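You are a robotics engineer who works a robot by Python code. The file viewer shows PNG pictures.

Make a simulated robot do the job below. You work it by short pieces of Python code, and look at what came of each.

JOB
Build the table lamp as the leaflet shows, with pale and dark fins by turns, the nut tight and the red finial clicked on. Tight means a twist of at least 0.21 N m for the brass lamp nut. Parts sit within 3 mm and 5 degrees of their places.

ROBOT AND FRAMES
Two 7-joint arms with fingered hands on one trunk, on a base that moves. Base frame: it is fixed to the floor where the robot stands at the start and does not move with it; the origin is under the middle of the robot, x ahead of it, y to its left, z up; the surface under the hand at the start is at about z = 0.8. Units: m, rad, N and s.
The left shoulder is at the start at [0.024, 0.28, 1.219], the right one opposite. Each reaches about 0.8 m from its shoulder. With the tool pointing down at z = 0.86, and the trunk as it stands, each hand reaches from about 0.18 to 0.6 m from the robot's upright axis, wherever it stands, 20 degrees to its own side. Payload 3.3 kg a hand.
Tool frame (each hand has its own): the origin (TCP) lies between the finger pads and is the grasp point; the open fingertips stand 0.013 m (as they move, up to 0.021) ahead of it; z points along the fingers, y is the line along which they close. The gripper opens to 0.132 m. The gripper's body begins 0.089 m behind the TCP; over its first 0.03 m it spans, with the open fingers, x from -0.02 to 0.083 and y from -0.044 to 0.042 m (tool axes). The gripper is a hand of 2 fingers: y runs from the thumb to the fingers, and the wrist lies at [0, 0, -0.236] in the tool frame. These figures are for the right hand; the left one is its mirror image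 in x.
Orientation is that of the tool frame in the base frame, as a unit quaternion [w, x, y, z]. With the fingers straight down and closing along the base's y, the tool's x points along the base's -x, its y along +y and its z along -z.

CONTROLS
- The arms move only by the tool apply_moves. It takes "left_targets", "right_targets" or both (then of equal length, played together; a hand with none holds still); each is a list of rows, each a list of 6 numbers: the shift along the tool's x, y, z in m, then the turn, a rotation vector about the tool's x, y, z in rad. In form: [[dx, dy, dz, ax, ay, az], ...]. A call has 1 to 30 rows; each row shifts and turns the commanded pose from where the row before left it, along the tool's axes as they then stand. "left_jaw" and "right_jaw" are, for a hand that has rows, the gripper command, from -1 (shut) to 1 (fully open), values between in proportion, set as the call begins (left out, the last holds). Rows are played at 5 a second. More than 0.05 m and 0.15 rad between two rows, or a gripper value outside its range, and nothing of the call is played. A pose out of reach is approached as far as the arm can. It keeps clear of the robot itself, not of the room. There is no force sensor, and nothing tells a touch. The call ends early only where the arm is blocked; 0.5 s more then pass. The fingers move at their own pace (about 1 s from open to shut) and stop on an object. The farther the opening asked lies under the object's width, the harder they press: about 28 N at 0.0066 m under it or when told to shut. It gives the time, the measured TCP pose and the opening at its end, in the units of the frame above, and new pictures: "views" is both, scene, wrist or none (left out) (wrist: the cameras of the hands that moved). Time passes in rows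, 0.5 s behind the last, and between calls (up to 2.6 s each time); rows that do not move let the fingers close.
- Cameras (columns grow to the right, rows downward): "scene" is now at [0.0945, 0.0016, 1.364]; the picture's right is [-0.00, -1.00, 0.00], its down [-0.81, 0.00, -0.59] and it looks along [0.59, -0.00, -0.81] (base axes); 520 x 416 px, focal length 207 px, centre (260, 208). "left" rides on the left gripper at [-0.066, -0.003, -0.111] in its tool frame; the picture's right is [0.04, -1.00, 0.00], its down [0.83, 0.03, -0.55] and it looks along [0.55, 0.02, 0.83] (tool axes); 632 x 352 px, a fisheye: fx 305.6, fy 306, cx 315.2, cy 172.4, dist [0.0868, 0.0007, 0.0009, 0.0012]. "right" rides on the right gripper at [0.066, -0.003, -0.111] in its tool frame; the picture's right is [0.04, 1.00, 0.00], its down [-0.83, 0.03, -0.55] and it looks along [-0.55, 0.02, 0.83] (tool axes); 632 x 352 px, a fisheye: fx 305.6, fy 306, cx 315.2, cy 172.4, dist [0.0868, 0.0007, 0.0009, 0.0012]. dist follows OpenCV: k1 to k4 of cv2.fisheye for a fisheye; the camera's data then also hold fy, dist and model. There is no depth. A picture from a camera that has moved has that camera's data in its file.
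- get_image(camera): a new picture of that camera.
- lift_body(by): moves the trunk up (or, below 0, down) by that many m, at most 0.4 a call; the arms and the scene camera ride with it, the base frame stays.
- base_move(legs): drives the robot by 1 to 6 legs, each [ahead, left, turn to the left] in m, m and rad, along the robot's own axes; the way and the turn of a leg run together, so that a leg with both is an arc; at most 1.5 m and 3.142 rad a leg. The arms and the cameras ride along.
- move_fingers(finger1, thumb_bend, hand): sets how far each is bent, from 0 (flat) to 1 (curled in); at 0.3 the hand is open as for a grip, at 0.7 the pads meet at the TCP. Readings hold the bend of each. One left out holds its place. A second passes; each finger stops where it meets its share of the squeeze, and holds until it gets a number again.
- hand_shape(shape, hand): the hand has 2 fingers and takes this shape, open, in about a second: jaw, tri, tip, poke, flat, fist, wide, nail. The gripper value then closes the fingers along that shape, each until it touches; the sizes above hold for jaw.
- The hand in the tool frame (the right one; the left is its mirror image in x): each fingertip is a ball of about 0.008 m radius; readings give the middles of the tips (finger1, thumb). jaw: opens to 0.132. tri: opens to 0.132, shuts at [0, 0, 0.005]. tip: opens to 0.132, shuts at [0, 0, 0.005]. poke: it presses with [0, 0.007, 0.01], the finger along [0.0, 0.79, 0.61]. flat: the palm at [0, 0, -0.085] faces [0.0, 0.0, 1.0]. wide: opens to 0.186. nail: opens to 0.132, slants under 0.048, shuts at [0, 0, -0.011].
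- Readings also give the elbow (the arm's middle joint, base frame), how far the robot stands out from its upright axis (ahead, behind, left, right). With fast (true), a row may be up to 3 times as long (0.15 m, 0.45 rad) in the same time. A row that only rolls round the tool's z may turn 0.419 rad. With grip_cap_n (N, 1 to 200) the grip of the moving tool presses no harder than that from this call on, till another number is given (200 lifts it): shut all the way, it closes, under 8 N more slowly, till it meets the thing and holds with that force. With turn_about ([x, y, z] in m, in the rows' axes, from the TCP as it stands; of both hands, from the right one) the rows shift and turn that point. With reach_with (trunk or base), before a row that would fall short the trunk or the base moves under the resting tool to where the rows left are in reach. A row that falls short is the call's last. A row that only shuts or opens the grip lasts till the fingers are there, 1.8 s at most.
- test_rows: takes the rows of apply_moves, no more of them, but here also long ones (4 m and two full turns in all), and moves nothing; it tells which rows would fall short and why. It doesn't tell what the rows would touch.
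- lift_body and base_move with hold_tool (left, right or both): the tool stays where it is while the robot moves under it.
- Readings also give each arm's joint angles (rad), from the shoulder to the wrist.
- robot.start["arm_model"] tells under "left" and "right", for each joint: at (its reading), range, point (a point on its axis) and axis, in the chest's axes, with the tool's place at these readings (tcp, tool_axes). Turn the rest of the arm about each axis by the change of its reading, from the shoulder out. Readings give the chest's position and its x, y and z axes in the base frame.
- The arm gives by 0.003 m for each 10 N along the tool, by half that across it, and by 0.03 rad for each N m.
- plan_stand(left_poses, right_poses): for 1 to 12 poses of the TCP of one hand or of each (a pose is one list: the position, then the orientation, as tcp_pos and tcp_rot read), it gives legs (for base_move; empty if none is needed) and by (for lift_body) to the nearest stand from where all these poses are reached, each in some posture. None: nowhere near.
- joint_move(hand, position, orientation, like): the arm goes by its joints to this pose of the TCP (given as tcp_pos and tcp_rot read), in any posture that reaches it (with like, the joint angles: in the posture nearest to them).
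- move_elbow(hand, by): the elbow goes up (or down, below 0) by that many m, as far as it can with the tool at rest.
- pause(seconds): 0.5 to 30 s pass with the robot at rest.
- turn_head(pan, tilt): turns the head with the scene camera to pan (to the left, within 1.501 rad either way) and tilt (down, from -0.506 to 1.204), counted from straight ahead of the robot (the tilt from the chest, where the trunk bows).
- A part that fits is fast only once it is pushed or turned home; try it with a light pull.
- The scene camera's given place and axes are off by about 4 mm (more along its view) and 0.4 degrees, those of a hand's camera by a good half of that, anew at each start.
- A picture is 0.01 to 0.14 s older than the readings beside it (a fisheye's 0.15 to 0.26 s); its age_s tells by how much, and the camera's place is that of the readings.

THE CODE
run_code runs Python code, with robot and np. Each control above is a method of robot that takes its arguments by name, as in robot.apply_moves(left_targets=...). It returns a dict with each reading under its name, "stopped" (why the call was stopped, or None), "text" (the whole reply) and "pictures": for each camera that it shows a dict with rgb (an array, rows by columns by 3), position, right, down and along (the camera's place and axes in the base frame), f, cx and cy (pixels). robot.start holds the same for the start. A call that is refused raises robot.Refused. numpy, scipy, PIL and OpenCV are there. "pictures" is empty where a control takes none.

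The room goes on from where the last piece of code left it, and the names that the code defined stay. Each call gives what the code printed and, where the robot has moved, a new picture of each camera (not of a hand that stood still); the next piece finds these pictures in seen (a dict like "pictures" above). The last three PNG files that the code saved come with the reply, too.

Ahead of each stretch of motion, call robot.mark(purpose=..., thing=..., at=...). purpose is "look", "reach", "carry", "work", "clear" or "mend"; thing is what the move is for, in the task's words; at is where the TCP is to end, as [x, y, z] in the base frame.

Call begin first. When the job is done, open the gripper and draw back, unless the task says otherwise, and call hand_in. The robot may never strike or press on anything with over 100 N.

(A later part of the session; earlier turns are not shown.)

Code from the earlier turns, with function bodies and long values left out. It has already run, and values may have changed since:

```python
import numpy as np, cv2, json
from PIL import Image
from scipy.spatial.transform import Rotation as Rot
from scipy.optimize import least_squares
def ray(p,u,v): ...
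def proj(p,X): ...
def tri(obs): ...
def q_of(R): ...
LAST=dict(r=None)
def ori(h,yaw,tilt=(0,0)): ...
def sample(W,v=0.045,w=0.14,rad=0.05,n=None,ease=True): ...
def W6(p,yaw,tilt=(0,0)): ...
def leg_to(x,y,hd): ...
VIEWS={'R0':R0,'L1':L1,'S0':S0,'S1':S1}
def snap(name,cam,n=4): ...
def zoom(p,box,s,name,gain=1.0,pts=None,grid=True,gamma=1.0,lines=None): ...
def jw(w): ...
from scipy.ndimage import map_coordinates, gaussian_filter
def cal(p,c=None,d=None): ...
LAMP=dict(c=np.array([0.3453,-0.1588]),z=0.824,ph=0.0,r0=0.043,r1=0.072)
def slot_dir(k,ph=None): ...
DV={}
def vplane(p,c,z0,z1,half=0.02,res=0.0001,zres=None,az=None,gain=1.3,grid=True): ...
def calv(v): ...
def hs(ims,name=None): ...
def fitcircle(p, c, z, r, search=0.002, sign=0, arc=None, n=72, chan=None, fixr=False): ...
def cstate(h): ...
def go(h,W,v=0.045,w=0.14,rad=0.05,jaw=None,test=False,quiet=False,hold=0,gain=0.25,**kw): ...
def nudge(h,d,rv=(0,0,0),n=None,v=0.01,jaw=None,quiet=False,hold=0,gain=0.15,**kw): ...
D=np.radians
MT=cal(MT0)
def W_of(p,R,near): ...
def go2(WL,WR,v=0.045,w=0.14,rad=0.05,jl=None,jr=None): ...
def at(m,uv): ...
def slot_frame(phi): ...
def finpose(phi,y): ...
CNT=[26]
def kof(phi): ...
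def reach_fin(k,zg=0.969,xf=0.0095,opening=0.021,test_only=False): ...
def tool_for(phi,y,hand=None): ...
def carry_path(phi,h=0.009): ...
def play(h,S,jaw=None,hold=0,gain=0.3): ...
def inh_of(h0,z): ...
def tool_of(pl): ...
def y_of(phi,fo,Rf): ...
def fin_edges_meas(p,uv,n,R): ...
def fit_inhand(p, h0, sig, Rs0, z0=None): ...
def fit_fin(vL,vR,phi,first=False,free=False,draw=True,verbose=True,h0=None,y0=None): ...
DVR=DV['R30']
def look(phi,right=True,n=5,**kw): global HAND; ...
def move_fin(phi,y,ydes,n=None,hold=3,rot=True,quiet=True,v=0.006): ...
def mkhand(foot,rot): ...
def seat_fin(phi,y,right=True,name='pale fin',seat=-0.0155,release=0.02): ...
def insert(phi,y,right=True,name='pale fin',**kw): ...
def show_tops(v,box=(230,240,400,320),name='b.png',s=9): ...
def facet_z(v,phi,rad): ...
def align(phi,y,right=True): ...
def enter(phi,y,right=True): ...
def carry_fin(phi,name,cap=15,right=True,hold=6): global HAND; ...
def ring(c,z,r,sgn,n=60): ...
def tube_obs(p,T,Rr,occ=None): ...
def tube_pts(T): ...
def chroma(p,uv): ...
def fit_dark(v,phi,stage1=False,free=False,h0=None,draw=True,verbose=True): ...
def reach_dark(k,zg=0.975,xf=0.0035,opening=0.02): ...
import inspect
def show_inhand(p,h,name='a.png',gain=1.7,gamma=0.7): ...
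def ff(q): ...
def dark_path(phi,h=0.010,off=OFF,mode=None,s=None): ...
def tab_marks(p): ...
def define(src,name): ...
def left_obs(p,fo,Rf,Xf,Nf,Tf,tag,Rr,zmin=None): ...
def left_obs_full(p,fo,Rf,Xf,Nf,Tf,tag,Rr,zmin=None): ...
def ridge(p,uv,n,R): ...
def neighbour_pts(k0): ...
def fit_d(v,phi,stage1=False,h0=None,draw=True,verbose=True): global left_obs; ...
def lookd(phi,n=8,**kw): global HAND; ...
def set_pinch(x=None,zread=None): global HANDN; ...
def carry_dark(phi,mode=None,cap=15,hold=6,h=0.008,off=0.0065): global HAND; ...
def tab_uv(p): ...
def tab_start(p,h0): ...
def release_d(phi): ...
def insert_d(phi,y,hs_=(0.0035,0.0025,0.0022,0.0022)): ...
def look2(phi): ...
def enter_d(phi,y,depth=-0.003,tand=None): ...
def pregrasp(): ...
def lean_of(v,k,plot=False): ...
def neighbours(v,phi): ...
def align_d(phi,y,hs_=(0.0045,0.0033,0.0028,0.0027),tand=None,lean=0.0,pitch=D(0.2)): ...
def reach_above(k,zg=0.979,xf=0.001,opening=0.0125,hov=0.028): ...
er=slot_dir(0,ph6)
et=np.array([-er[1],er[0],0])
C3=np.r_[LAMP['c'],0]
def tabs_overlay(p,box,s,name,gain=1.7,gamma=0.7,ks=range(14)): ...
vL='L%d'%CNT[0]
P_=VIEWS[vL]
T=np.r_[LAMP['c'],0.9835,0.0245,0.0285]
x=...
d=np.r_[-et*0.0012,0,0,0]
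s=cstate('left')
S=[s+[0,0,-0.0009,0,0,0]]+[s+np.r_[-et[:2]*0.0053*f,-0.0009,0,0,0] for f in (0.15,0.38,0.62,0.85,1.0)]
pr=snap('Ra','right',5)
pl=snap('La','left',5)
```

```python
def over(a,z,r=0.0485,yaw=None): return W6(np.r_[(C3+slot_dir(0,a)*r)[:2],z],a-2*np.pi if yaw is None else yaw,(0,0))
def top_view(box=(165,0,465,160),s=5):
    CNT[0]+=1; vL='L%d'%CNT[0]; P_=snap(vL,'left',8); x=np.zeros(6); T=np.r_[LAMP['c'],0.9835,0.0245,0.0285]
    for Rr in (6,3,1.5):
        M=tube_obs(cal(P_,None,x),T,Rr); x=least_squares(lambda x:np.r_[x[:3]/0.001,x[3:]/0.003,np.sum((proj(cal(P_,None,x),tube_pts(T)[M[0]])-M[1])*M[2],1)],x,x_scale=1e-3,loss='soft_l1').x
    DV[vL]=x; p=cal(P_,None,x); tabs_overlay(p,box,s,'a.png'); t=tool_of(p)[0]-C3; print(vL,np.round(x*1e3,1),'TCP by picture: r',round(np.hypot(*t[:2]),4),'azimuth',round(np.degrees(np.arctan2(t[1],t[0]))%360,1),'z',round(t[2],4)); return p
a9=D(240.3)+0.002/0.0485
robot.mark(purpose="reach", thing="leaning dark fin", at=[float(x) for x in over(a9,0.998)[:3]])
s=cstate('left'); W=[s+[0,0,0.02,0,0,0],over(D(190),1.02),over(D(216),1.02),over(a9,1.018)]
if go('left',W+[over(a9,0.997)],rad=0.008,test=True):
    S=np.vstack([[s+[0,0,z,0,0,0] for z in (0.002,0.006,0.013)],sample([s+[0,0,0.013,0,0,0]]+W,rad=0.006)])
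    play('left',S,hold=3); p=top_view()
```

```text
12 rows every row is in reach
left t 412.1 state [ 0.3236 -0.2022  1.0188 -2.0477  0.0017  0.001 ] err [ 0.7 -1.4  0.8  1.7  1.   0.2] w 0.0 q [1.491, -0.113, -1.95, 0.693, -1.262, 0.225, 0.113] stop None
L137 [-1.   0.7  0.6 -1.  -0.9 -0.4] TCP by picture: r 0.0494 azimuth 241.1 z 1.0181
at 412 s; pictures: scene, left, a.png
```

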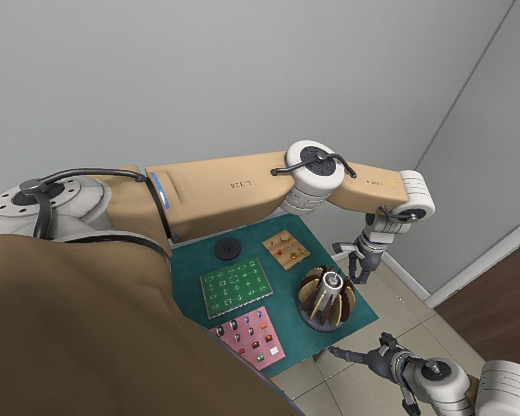

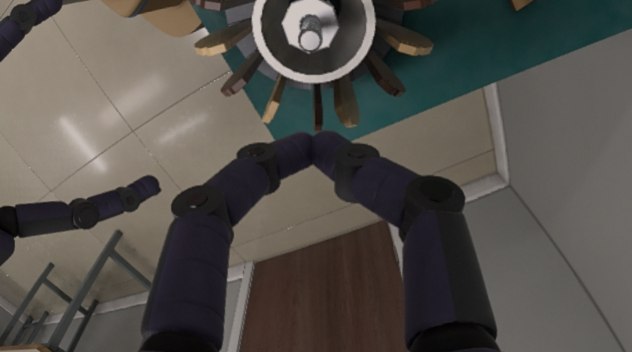

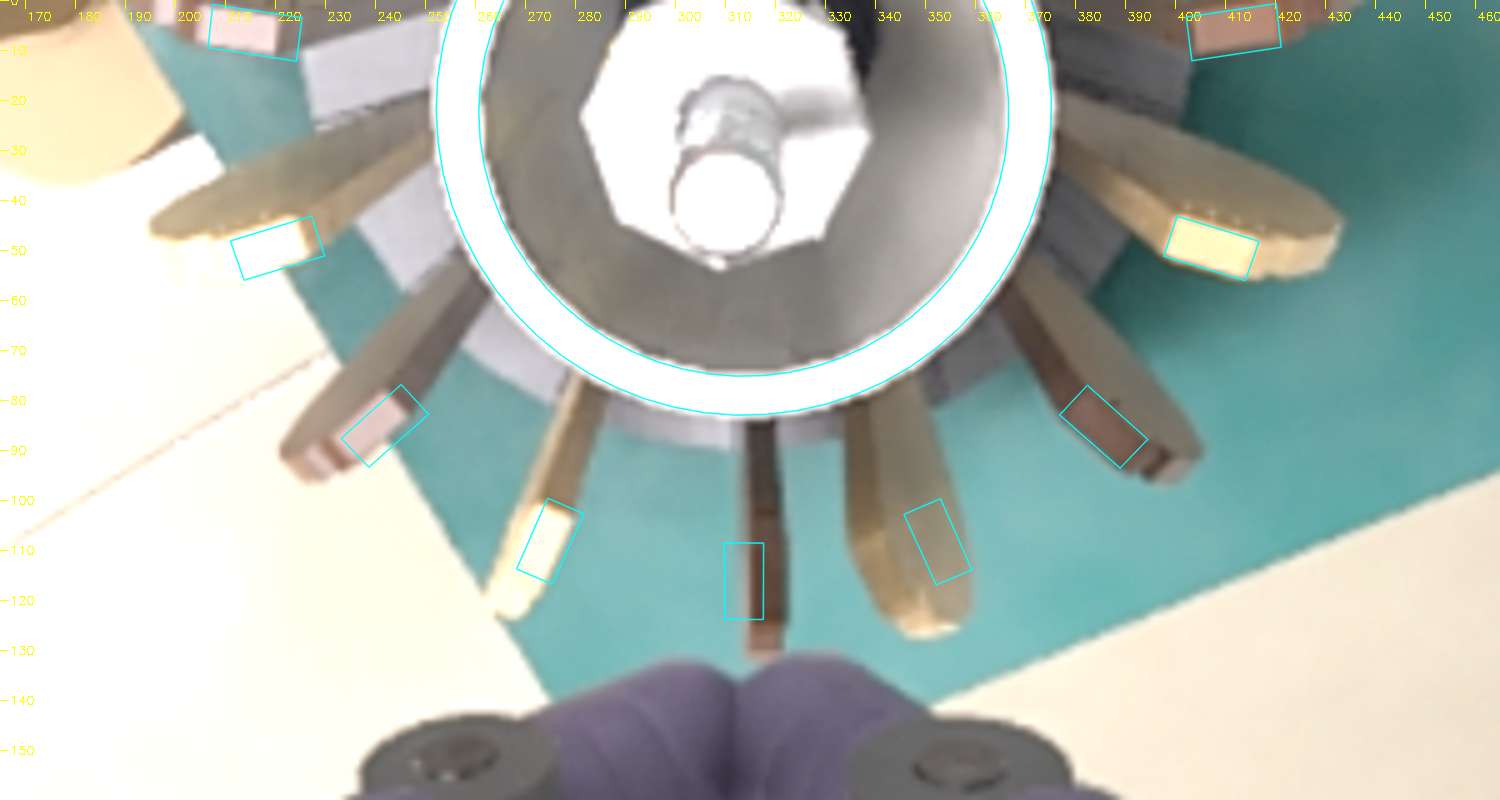

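```python
def straighten(a_touch,drag,yaw=None,zt=0.9982):
    e=over(a_touch,zt,yaw=yaw); s=cstate('left'); t=slot_dir(0,a_touch+np.pi/2+drag/0.0485/2)[:2]
    robot.mark(purpose="work", thing="leaning fin", at=[float(x) for x in e[:3]+np.r_[t*drag,0]])
    S=list(sample([s,e+[0,0,0.016,0,0,0]],v=0.012)) if np.linalg.norm((s-e)[:2])>0.003 else []
    S+=[e+[0,0,z,0,0,0] for z in (0.009,0.0045,0.002,0.0007,0)]+[e+np.r_[t*drag*f,0,0,0,0] for f in (0.15,0.38,0.62,0.85,1.0)]
    return play('left',np.array(S),hold=2,gain=0)
straighten(D(263.1),0.0058); p=top_view((165,0,465,180))
```

```text
left t 415.4 state [ 0.3463 -0.2069  1.0008 -1.6968 -0.0026  0.003 ] err [ 1.2 -0.7  2.6 -2.7  3.  -5.6] w 0.0 q [1.442, -0.131, -2.016, 0.55, -1.218, 0.284, 0.37] stop None
L138 [-1.4 -2.2 -0.4  1.4 -0.9 -0.3] TCP by picture: r 0.047 azimuth 269.1 z 0.9998
at 415 s; pictures: scene, left, a.png
```

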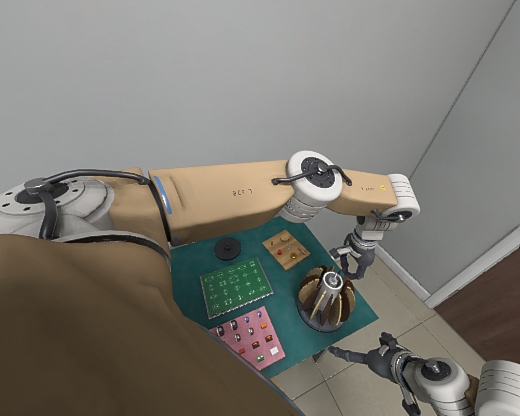

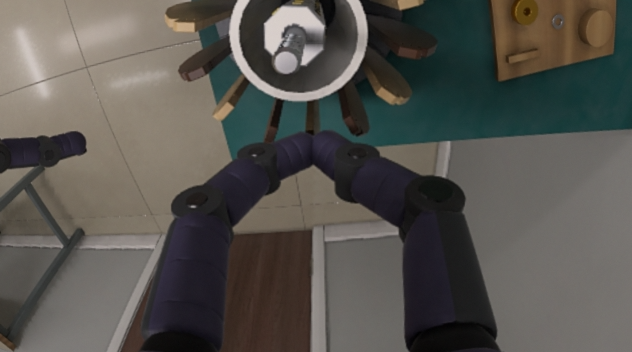

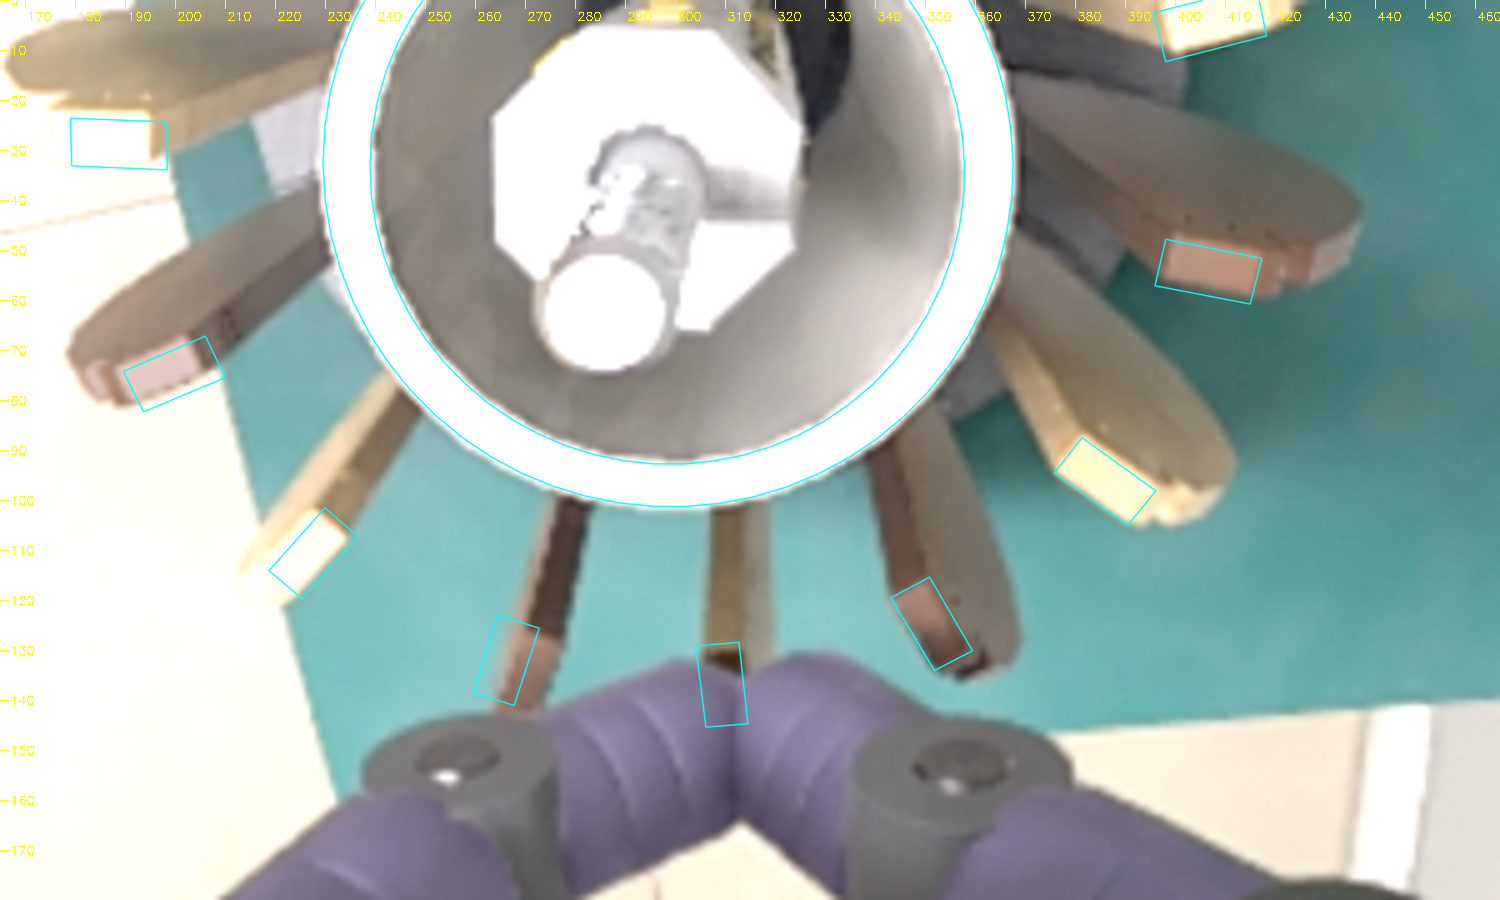

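```python
a1=D(34.6)+0.004/0.0485
robot.mark(purpose="reach", thing="leaning dark fin", at=[float(x) for x in over(a1,0.998)[:3]])
s=cstate('left'); W=[s+[0,0,0.022,0,0,0],over(D(305),1.025,0.06,D(-112)),over(D(350),1.025,0.062,D(-128)),over(a1,1.018,yaw=a1-np.pi)]
if go('left',W+[over(a1,0.997,yaw=a1-np.pi)],rad=0.008,test=True):
    S=np.vstack([[s+[0,0,z,0,0,0] for z in (0.002,0.006,0.013)],sample([s+[0,0,0.013,0,0,0]]+W,v=0.025,rad=0.008)])
    play('left',S,hold=3); p=top_view((195,70,435,310),4.5)
```

```text
8 rows every row is in reach
left t 419.1 state [ 0.3829 -0.1281  1.016  -2.4564 -0.0026  0.0012] err [ 0.2 -1.1 -2.  -2.6  1.2 -1.1] w 0.0 q [1.587, 0.293, -2.005, 1.431, -1.143, 0.066, -0.003] stop None
L139 [-2.3 -0.9 -1.3  0.4 -1.1  0.4] TCP by picture: r 0.0503 azimuth 41.3 z 1.0174
at 419 s; pictures: scene, left, a.png
```

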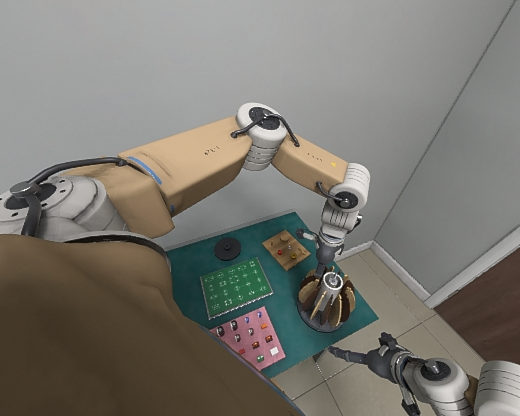

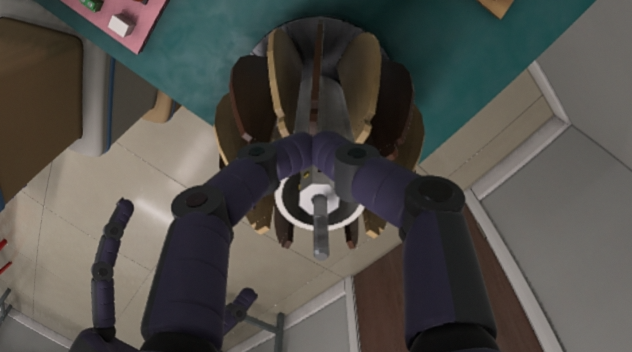

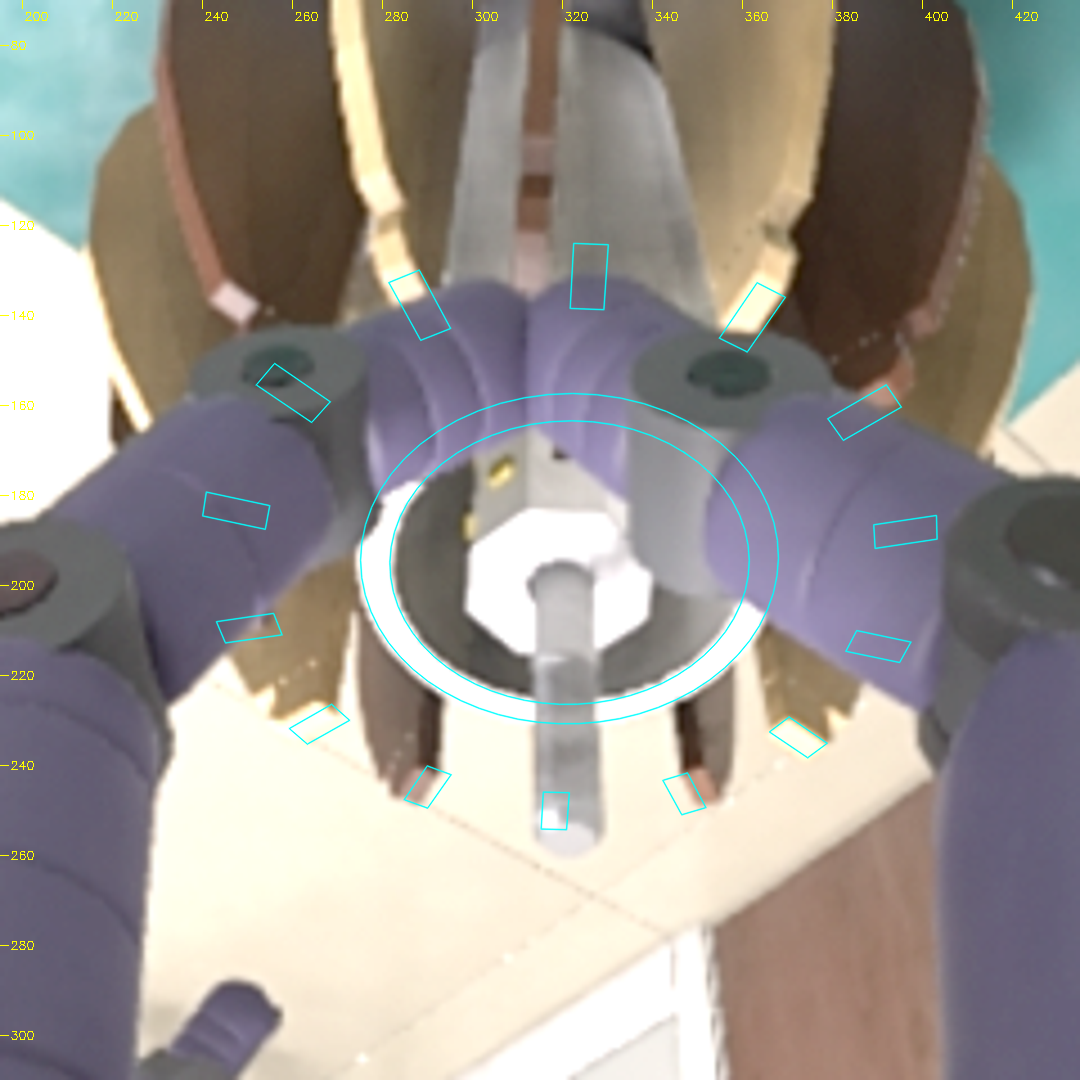

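```python
at_=a1-0.0017/0.0485
straighten(at_,-0.0061,yaw=a1-np.pi,zt=0.9985); p=top_view((195,70,435,310),4.5)
```

```text
left t 421.7 state [ 0.3868 -0.132   1.0015 -2.4545 -0.0026  0.0012] err [-0.3  1.4  3.  -2.6  1.2  0.8] w 0.0 q [1.548, 0.276, -2.025, 1.36, -1.112, 0.066, -0.047] stop None
L140 [-1.1 -0.7 -0.9 -0.1 -0.9  0.4] TCP by picture: r 0.0496 azimuth 33.6 z 1.0003
at 422 s; pictures: scene, left, a.png
```

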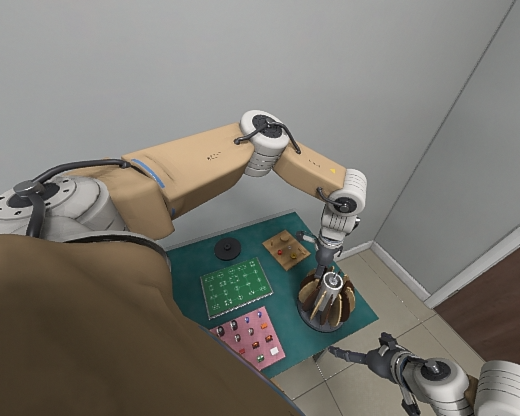

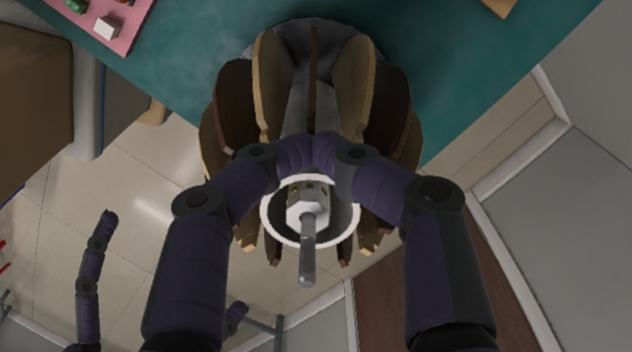

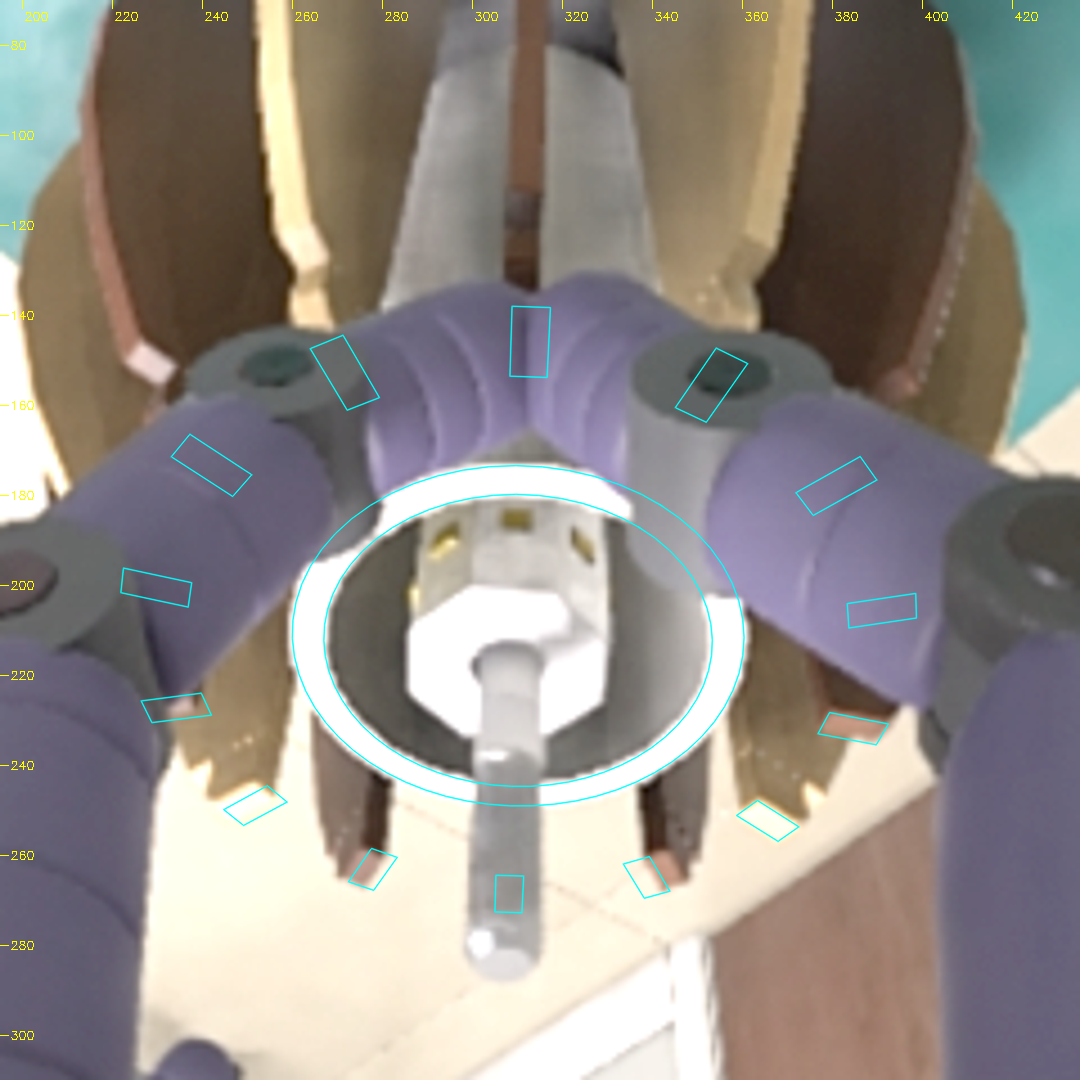

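```python
ims=[]
for v in ('L102','L124','L138','L93'):
    p=calv(v); uv=proj(p,np.array([0.59,-0.168,0.812]))[0]; u,w=int(uv[0]),int(uv[1]); print(v,np.round(p['position'],3),uv)
    ims.append(zoom(p,(u-45,w-45,u+45,w+45),7,None,1.8,gamma=0.75))
Image.fromarray(np.vstack([np.hstack(ims[:2]),np.hstack(ims[2:])])).save('a.png')
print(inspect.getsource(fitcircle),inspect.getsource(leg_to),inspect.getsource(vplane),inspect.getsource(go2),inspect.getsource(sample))
print(LAST['r']['text'][:1500])
```

```text
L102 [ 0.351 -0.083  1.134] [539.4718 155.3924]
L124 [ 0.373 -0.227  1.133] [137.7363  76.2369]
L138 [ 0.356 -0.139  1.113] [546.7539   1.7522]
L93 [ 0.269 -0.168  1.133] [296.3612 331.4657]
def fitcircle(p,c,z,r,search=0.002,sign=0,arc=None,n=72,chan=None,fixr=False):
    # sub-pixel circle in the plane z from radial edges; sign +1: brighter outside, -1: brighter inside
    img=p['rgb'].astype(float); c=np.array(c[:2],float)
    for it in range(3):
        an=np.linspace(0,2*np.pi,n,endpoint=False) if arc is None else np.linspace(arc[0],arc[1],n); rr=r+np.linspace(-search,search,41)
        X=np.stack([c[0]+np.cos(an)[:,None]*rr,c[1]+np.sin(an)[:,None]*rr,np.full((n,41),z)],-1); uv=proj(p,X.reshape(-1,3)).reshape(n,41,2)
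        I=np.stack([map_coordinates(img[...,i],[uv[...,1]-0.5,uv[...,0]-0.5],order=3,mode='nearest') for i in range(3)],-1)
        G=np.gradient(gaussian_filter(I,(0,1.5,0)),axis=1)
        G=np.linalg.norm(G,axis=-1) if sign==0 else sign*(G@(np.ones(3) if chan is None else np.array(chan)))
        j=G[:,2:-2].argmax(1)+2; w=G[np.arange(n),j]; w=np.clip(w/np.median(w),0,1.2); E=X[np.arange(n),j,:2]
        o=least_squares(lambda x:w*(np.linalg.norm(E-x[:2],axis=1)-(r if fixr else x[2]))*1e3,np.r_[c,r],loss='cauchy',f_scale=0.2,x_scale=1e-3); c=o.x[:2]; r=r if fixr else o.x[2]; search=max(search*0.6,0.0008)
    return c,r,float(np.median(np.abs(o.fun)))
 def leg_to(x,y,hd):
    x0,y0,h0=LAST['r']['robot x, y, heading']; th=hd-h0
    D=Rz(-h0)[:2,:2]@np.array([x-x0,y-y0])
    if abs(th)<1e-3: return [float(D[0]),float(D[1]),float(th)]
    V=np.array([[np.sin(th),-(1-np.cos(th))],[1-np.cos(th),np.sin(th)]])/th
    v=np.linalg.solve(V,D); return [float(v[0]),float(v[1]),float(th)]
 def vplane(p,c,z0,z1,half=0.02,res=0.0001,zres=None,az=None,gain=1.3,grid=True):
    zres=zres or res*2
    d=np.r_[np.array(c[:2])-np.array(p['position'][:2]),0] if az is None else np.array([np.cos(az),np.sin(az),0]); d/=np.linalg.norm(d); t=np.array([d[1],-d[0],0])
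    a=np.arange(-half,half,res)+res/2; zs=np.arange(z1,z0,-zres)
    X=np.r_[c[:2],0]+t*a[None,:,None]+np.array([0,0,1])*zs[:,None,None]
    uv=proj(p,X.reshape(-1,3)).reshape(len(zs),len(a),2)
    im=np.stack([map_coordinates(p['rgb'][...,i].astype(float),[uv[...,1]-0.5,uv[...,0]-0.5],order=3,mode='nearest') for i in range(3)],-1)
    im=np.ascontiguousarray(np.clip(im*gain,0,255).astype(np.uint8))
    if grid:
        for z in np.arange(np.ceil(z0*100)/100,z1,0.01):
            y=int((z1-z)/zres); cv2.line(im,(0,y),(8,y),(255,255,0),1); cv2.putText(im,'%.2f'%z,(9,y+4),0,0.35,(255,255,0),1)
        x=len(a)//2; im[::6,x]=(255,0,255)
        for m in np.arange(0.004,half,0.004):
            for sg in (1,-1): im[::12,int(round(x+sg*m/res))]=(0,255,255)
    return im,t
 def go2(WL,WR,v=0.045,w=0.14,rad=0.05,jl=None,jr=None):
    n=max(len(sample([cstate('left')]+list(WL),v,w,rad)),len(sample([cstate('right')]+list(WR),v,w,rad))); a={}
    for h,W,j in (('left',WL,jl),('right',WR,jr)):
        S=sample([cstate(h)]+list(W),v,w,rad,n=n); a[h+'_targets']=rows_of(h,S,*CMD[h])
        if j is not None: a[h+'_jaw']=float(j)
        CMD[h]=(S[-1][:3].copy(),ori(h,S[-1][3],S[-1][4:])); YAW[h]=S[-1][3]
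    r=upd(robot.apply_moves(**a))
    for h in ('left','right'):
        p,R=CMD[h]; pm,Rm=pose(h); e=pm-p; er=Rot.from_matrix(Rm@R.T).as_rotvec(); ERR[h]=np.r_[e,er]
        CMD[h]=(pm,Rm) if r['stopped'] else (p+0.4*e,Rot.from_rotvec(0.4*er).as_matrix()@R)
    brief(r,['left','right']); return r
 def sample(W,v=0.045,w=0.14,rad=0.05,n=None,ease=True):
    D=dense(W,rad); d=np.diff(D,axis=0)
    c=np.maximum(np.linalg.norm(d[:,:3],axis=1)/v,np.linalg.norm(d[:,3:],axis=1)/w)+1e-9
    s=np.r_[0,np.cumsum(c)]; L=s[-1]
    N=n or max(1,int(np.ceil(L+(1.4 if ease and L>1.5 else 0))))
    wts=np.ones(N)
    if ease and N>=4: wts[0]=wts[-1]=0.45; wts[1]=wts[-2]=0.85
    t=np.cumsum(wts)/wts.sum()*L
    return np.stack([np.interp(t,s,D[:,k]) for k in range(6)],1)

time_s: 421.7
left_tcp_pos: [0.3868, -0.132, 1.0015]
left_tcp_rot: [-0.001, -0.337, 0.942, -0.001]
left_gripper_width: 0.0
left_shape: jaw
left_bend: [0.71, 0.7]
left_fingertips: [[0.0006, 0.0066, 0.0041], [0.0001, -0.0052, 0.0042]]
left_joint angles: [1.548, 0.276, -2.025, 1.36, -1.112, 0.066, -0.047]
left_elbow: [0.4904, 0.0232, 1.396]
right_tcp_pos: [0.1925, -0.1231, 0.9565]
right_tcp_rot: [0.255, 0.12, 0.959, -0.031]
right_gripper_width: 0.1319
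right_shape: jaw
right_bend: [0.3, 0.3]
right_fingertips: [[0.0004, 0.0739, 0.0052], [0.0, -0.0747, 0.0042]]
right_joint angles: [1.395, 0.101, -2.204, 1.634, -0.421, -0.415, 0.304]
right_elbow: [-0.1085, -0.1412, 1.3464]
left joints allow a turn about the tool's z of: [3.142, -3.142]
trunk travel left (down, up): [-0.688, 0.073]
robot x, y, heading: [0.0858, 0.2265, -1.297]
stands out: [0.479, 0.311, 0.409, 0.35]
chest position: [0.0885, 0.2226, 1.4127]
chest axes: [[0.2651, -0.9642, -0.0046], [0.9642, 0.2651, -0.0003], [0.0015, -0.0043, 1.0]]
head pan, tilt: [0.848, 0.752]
at 422 s; pictures: a.png
```

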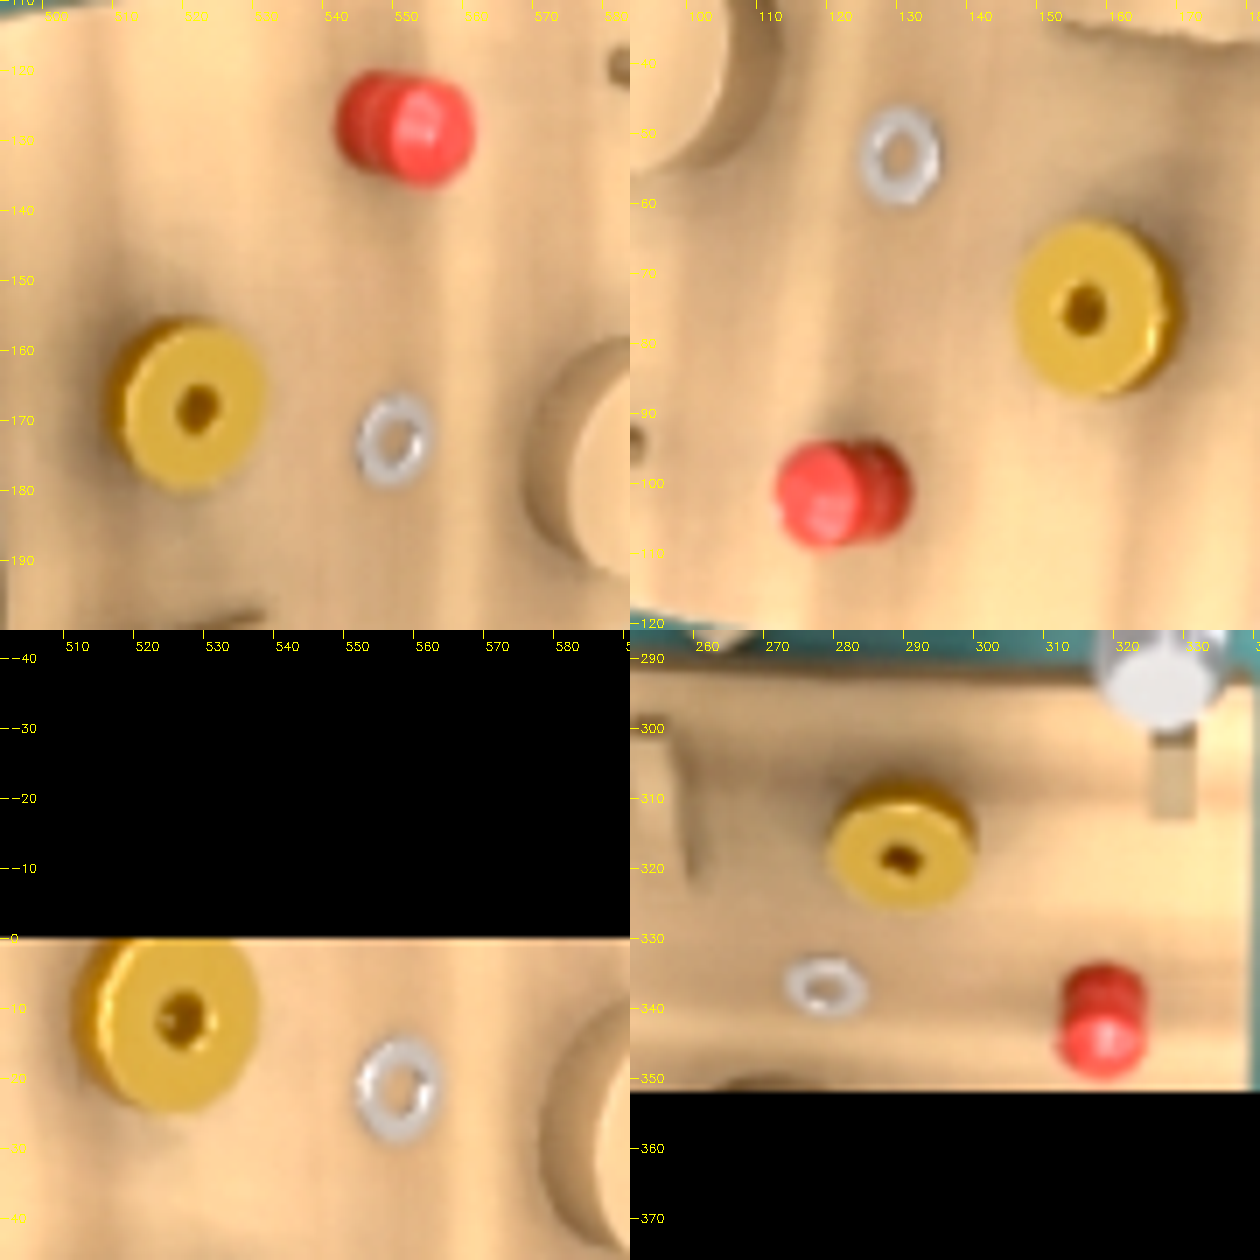

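```python
def multi_circle(views,c,z,r,sign=0,chan=None,search=0.0015,arc=None,zfix=False):
    x=np.r_[c,z,r]; an=np.linspace(0,2*np.pi,48,endpoint=False) if arc is None else arc
    for it in range(4):
        obs=[]
        for p in views:
            rr=x[3]+np.linspace(-search,search,31); X=np.stack([x[0]+np.cos(an)[:,None]*rr,x[1]+np.sin(an)[:,None]*rr,np.full((len(an),31),x[2])],-1); uv=proj(p,X.reshape(-1,3)).reshape(len(an),31,2)
            I=np.stack([map_coordinates(p['rgb'][...,i].astype(float),[uv[...,1]-0.5,uv[...,0]-0.5],order=3,mode='nearest') for i in range(3)],-1); G=np.gradient(gaussian_filter(I,(0,1.5,0)),axis=1)
            G=np.linalg.norm(G,axis=-1) if sign==0 else sign*(G@(np.ones(3) if chan is None else np.array(chan))); j=G[:,2:-2].argmax(1)+2; q=uv[np.arange(len(an)),j]; w=G[np.arange(len(an)),j]
            ok=(q[:,0]>1)&(q[:,0]<p['rgb'].shape[1]-1)&(q[:,1]>1)&(q[:,1]<p['rgb'].shape[0]-1)&(j>2)&(j<28)
            obs.append((np.array(p['position']),np.array([ray(p,*a)[1] for a in q[ok]]).reshape(-1,3),np.clip(w[ok]/np.median(w),0,1.2)))
        def f(x): return np.concatenate([w*(np.linalg.norm((o+d*((x[2]-o[2])/d[:,2:3]))[:,:2]-x[:2],axis=1)-x[3])*1e3 for o,d,w in obs]+[[(x[2]-z)*(1e6 if zfix else 1e1)]])
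        o_=least_squares(f,x,x_scale=1e-3,loss='soft_l1',f_scale=0.3); x=o_.x; search=max(search*0.75,0.001)
    return x,float(np.median(np.abs(o_.fun)))
VS=[calv(v) for v in ('L102','L107','L124','L127','L138','L93','L3','R0')]
for nm,pt,sub in (('washer',(0.6107,-0.1916,0.808),VS),('nut',(0.5595,-0.1791,0.821),VS),('finial',(0.6005,-0.1356,0.824),VS)):
    print(nm,[np.round(proj(p,np.array(pt))[0],1) for p in sub])
print('washer',tri([(VS[0],550.3,173.0),(VS[2],130.6,53.3),(VS[4],557.8,21.6),(VS[5],279.0,337.2)]))
print('nut',tri([(VS[0],522.0,168.4),(VS[2],156.7,75.3),(VS[4],526.8,11.7),(VS[5],289.8,318.8)]))
print('finial',tri([(VS[0],555.6,128.8),(VS[2],118.7,101.8),(VS[5],318.4,345.3)]))
```

```text
washer [array([549.3, 172.6]), array([550.1, 177.9]), array([131. ,  52.1]), array([116.4,  55.3]), array([557.8,  23.6]), array([278.9, 337. ]), array([346.4, 115.8]), array([229.2, 186.6])]
nut [array([521.3, 168. ]), array([521.2, 173.5]), array([157.3,  74.3]), array([142.9,  77.6]), array([526.9,  13.6]), array([289.7, 318.7]), array([316.3, 110.2]), array([231. , 167.1])]
finial [array([555.1, 129.5]), array([556.5, 133.5]), array([118.4, 100.7]), array([104.6, 105.5]), array([564.3, -29.4]), array([318. , 346.1]), array([344.3,  86.2]), array([257.3, 188.6])]
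washer (array([ 0.6092, -0.1905,  0.8103]), [array([-0.8, -0.7]), array([-0.1, -0.1]), array([0.4, 1.4]), array([0.5, 0.4])])
nut (array([ 0.5586, -0.1783,  0.8227]), [array([-0.5, -0.7]), array([ 0.3, -0.1]), array([0.4, 1.3]), array([0.5, 0.4])])
finial (array([ 0.6004, -0.1348,  0.8234]), [array([-0.8, -0.1]), array([-0.1, -0.4]), array([0.2, 0.6])])
at 422 s; pictures: none, as the robot has not moved
```

```python
def P7(p,yaw,tilt=(0,0),h='left'): return [float(x) for x in p]+[float(x) for x in q_of(ori(h,yaw,tilt))]
ROD=np.array([0.3455,-0.158])
poses=[P7([0.729,0.0574,0.824],D(-120)),P7([0.61,-0.191,0.805],D(-100)),P7([0.559,-0.179,0.82],D(-100)),P7([0.6005,-0.135,0.82],D(-100)),P7([*ROD,1.005],D(-100)),P7([*ROD,1.07],D(-100))]
print(robot.plan_stand(left_poses=poses)['text'])
for q in poses[:4]:
    go('left',[W6([0.39,-0.13,1.06],D(-140),(0,0)),W6(np.array(q[:3])+[0,0,0.1],D(-110),(0,0)),W6(q[:3],D(-110),(0,0))],test=True)
```

```text
legs: [[0.075, 0.0, 0.0]]
by: -0.3
14 rows every row is in reach
11 rows left hand would fall short: row 7, 8, 9, 10, 11 (row 7: joint 3 at its end (1 is at the shoulder); short by 0.025 m and 0.052 rad; the last pose is in reach with the trunk moved by -0.2 m; with reach_with the robot looks for a place from which the rows are in reach)
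10 rows left hand would fall short: row 7, 8, 9, 10 (row 7: joint 3 at its end (1 is at the shoulder); short by 0.02 m and 0.035 rad; the last pose is in reach with the trunk moved by -0.2 m; with reach_with the robot looks for a place from which the rows are in reach)
10 rows left hand would fall short: row 8, 9, 10 (row 8: joint 3 at its end (1 is at the shoulder); short by 0.02 m and 0.017 rad; the last pose is in reach with the trunk moved by -0.15 m; with reach_with the robot looks for a place from which the rows are in reach)
at 422 s; pictures: scene
```

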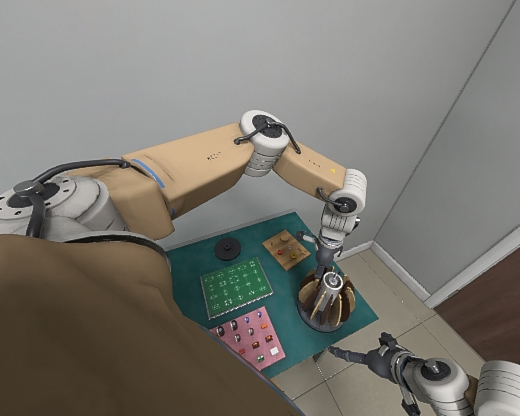

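```python
VC=[cal(VIEWS['Lx']),calv('L124'),calv('L127'),calv('L125'),cal(VIEWS['R0']),cal(VIEWS['L91'])]
for nm,z,r,kw in (('disc top',0.810,0.060,dict(search=0.003)),('hub top',0.8235,0.014,dict(search=0.003)),('bore',0.8235,0.0045,dict(sign=1,search=0.002))):
    print(nm,multi_circle(VC,(0.729,0.0574),z,r,**kw))
print('bore',tri([(VC[0],584.8,147.6)]+[(p,*proj(p,np.array([0.729,0.0574,0.8235]))[0]) for p in VC[1:2]]))
ims=[]
def circ(c,z,r,n=60): a=np.linspace(0,2*np.pi,n); return np.c_[c[0]+r*np.cos(a),c[1]+r*np.sin(a),np.full(n,z)]
for p in (VC[0],VC[1],VC[4]):
    uv=proj(p,np.array([0.729,0.0574,0.815]))[0]; u,w=int(uv[0]),int(uv[1])
    ims.append(zoom(p,(u-45,w-55,u+45,w+55),5.5,None,2.2,gamma=0.7,lines=[proj(p,circ((0.729,0.0574),z,r)) for z,r in ((0.80,0.06),(0.81,0.06),(0.8235,0.014),(0.8235,0.0045))]))
hs(ims,'a.png')
def Wtilt(p,al,th):
    e=np.array([np.cos(al),np.sin(al),0]); t=np.array([-e[1],e[0],0]); return W_of(np.array(p,float),Rot.from_rotvec(-t*th).as_matrix()@ori('left',al-np.pi),al-np.pi)
print(MT['position'])
for al in (-80,-60,-40,-20):
    al=D(al); go('left',[W6([0.39,-0.13,1.05],D(-141),(0,0)),Wtilt([0.6,0.0,1.0],al,0.4),Wtilt([0.729,0.0574,0.88],al,0.53),Wtilt([0.729,0.0574,0.822],al,0.53),Wtilt([0.729,0.0574,0.9],al,0.53),Wtilt([0.5,-0.1,1.08],al,0.53),Wtilt([*ROD,1.08],al,0.53),Wtilt([*ROD,0.995],al,0.53)],rad=0.001,test=True)
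```

```text
disc top (array([0.7247, 0.0577, 0.8114, 0.0595]), 0.5474894322058894)
hub top (array([0.7257, 0.0572, 0.8256, 0.0147]), 0.5506921919596105)
bore (array([0.7256, 0.0574, 0.8254, 0.0032]), 0.552014827312383)
bore (array([0.7271, 0.0559, 0.8251]), [array([ 0., -0.]), array([0., 0.])])
[-0.0661 -0.0034 -0.1132]
38 rows every row is in reach
36 rows every row is in reach
33 rows every row is in reach
31 rows every row is in reach
at 422 s; pictures: scene, a.png
```

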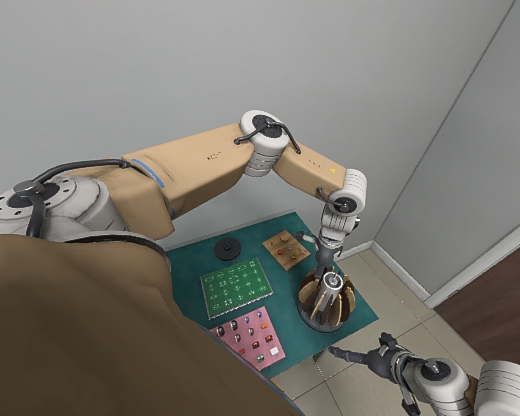

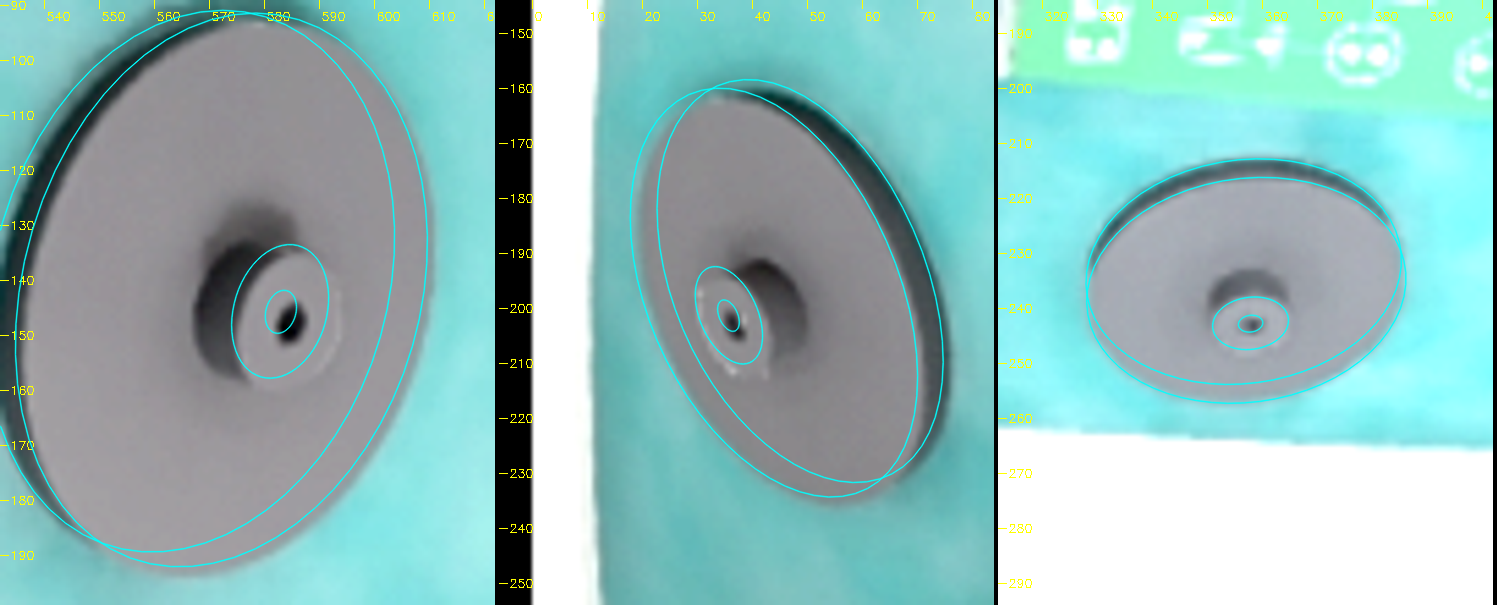

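```python
AL=D(-45); CAPC=np.array([0.726,0.057])
def Rcap(al):
    R=ori('left',al-np.pi); d=R@(MT['position']-np.array([0,0,0.0045])); d/=np.linalg.norm(d); ax=np.cross(d,[0,0,1]); return Rot.from_rotvec(ax/np.linalg.norm(ax)*np.arcsin(np.linalg.norm(ax))).as_matrix()@R
def Wcap(tipc,al=AL): R=Rcap(al); return W_of(np.array(tipc,float)-R@[0,0,0.0045],R,al-np.pi)
g=Wcap([*CAPC,0.8215]); print(g)
s=cstate('left'); hov=g+[0,0,0.03,0,0,0]
m=0.45*s+0.55*g; m[:3]=[0.58,-0.02,1.0]
W=[s+[0.02,0.012,0.04,0,0,0],m,g+[0,0,0.085,0,0,0],hov]
robot.mark(purpose="reach", thing="cap", at=[float(x) for x in g[:3]])
if go('left',W+[g],rad=[0.02,0.1,0.04,0.001],test=True):
    play('left',np.array([s+[0,0,z,0,0,0] for z in (0.002,0.006,0.014)]),gain=0)
    play('left',sample([s+[0,0,0.014,0,0,0]]+W,rad=[0.02,0.1,0.04]),jaw=jw(0.046),hold=3)
    CNT[0]+=1; p=cal(snap('L%d'%CNT[0],'left',8)); pr=snap('Rx','right',8)
    zoom(p,(170,0,470,290),3.5,'a.png',1.8,gamma=0.7,lines=[proj(p,circ(CAPC,z,r)) for z,r in ((0.811,0.06),(0.825,0.0145),(0.825,0.0043))])
    tabs_overlay(cal(pr,None,DVR),(235,250,385,295),10,'b.png',1.3,0.8)
```

```text
[ 0.7245  0.0586  0.8254 -3.927  -0.3807 -0.343 ]
16 rows every row is in reach
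left t 422.6 state [ 0.3866 -0.1327  1.0122 -2.4545 -0.0051  0.0024] err [-0.5  0.7 -0.3 -5.1  2.4  0.8] w 0.0 q [1.576, 0.288, -2.009, 1.391, -1.136, 0.073, -0.033] stop None
left t 426.9 state [ 0.7269  0.06    0.8582 -3.9264 -0.3836 -0.3401] err [ 2.4  1.4  2.8 -3.   3.  -0.5] w 0.0459 q [0.967, 1.169, -2.175, 1.415, 0.019, -0.412, -2.45] stop None
at 427 s; pictures: scene, left, a.png, b.png
```

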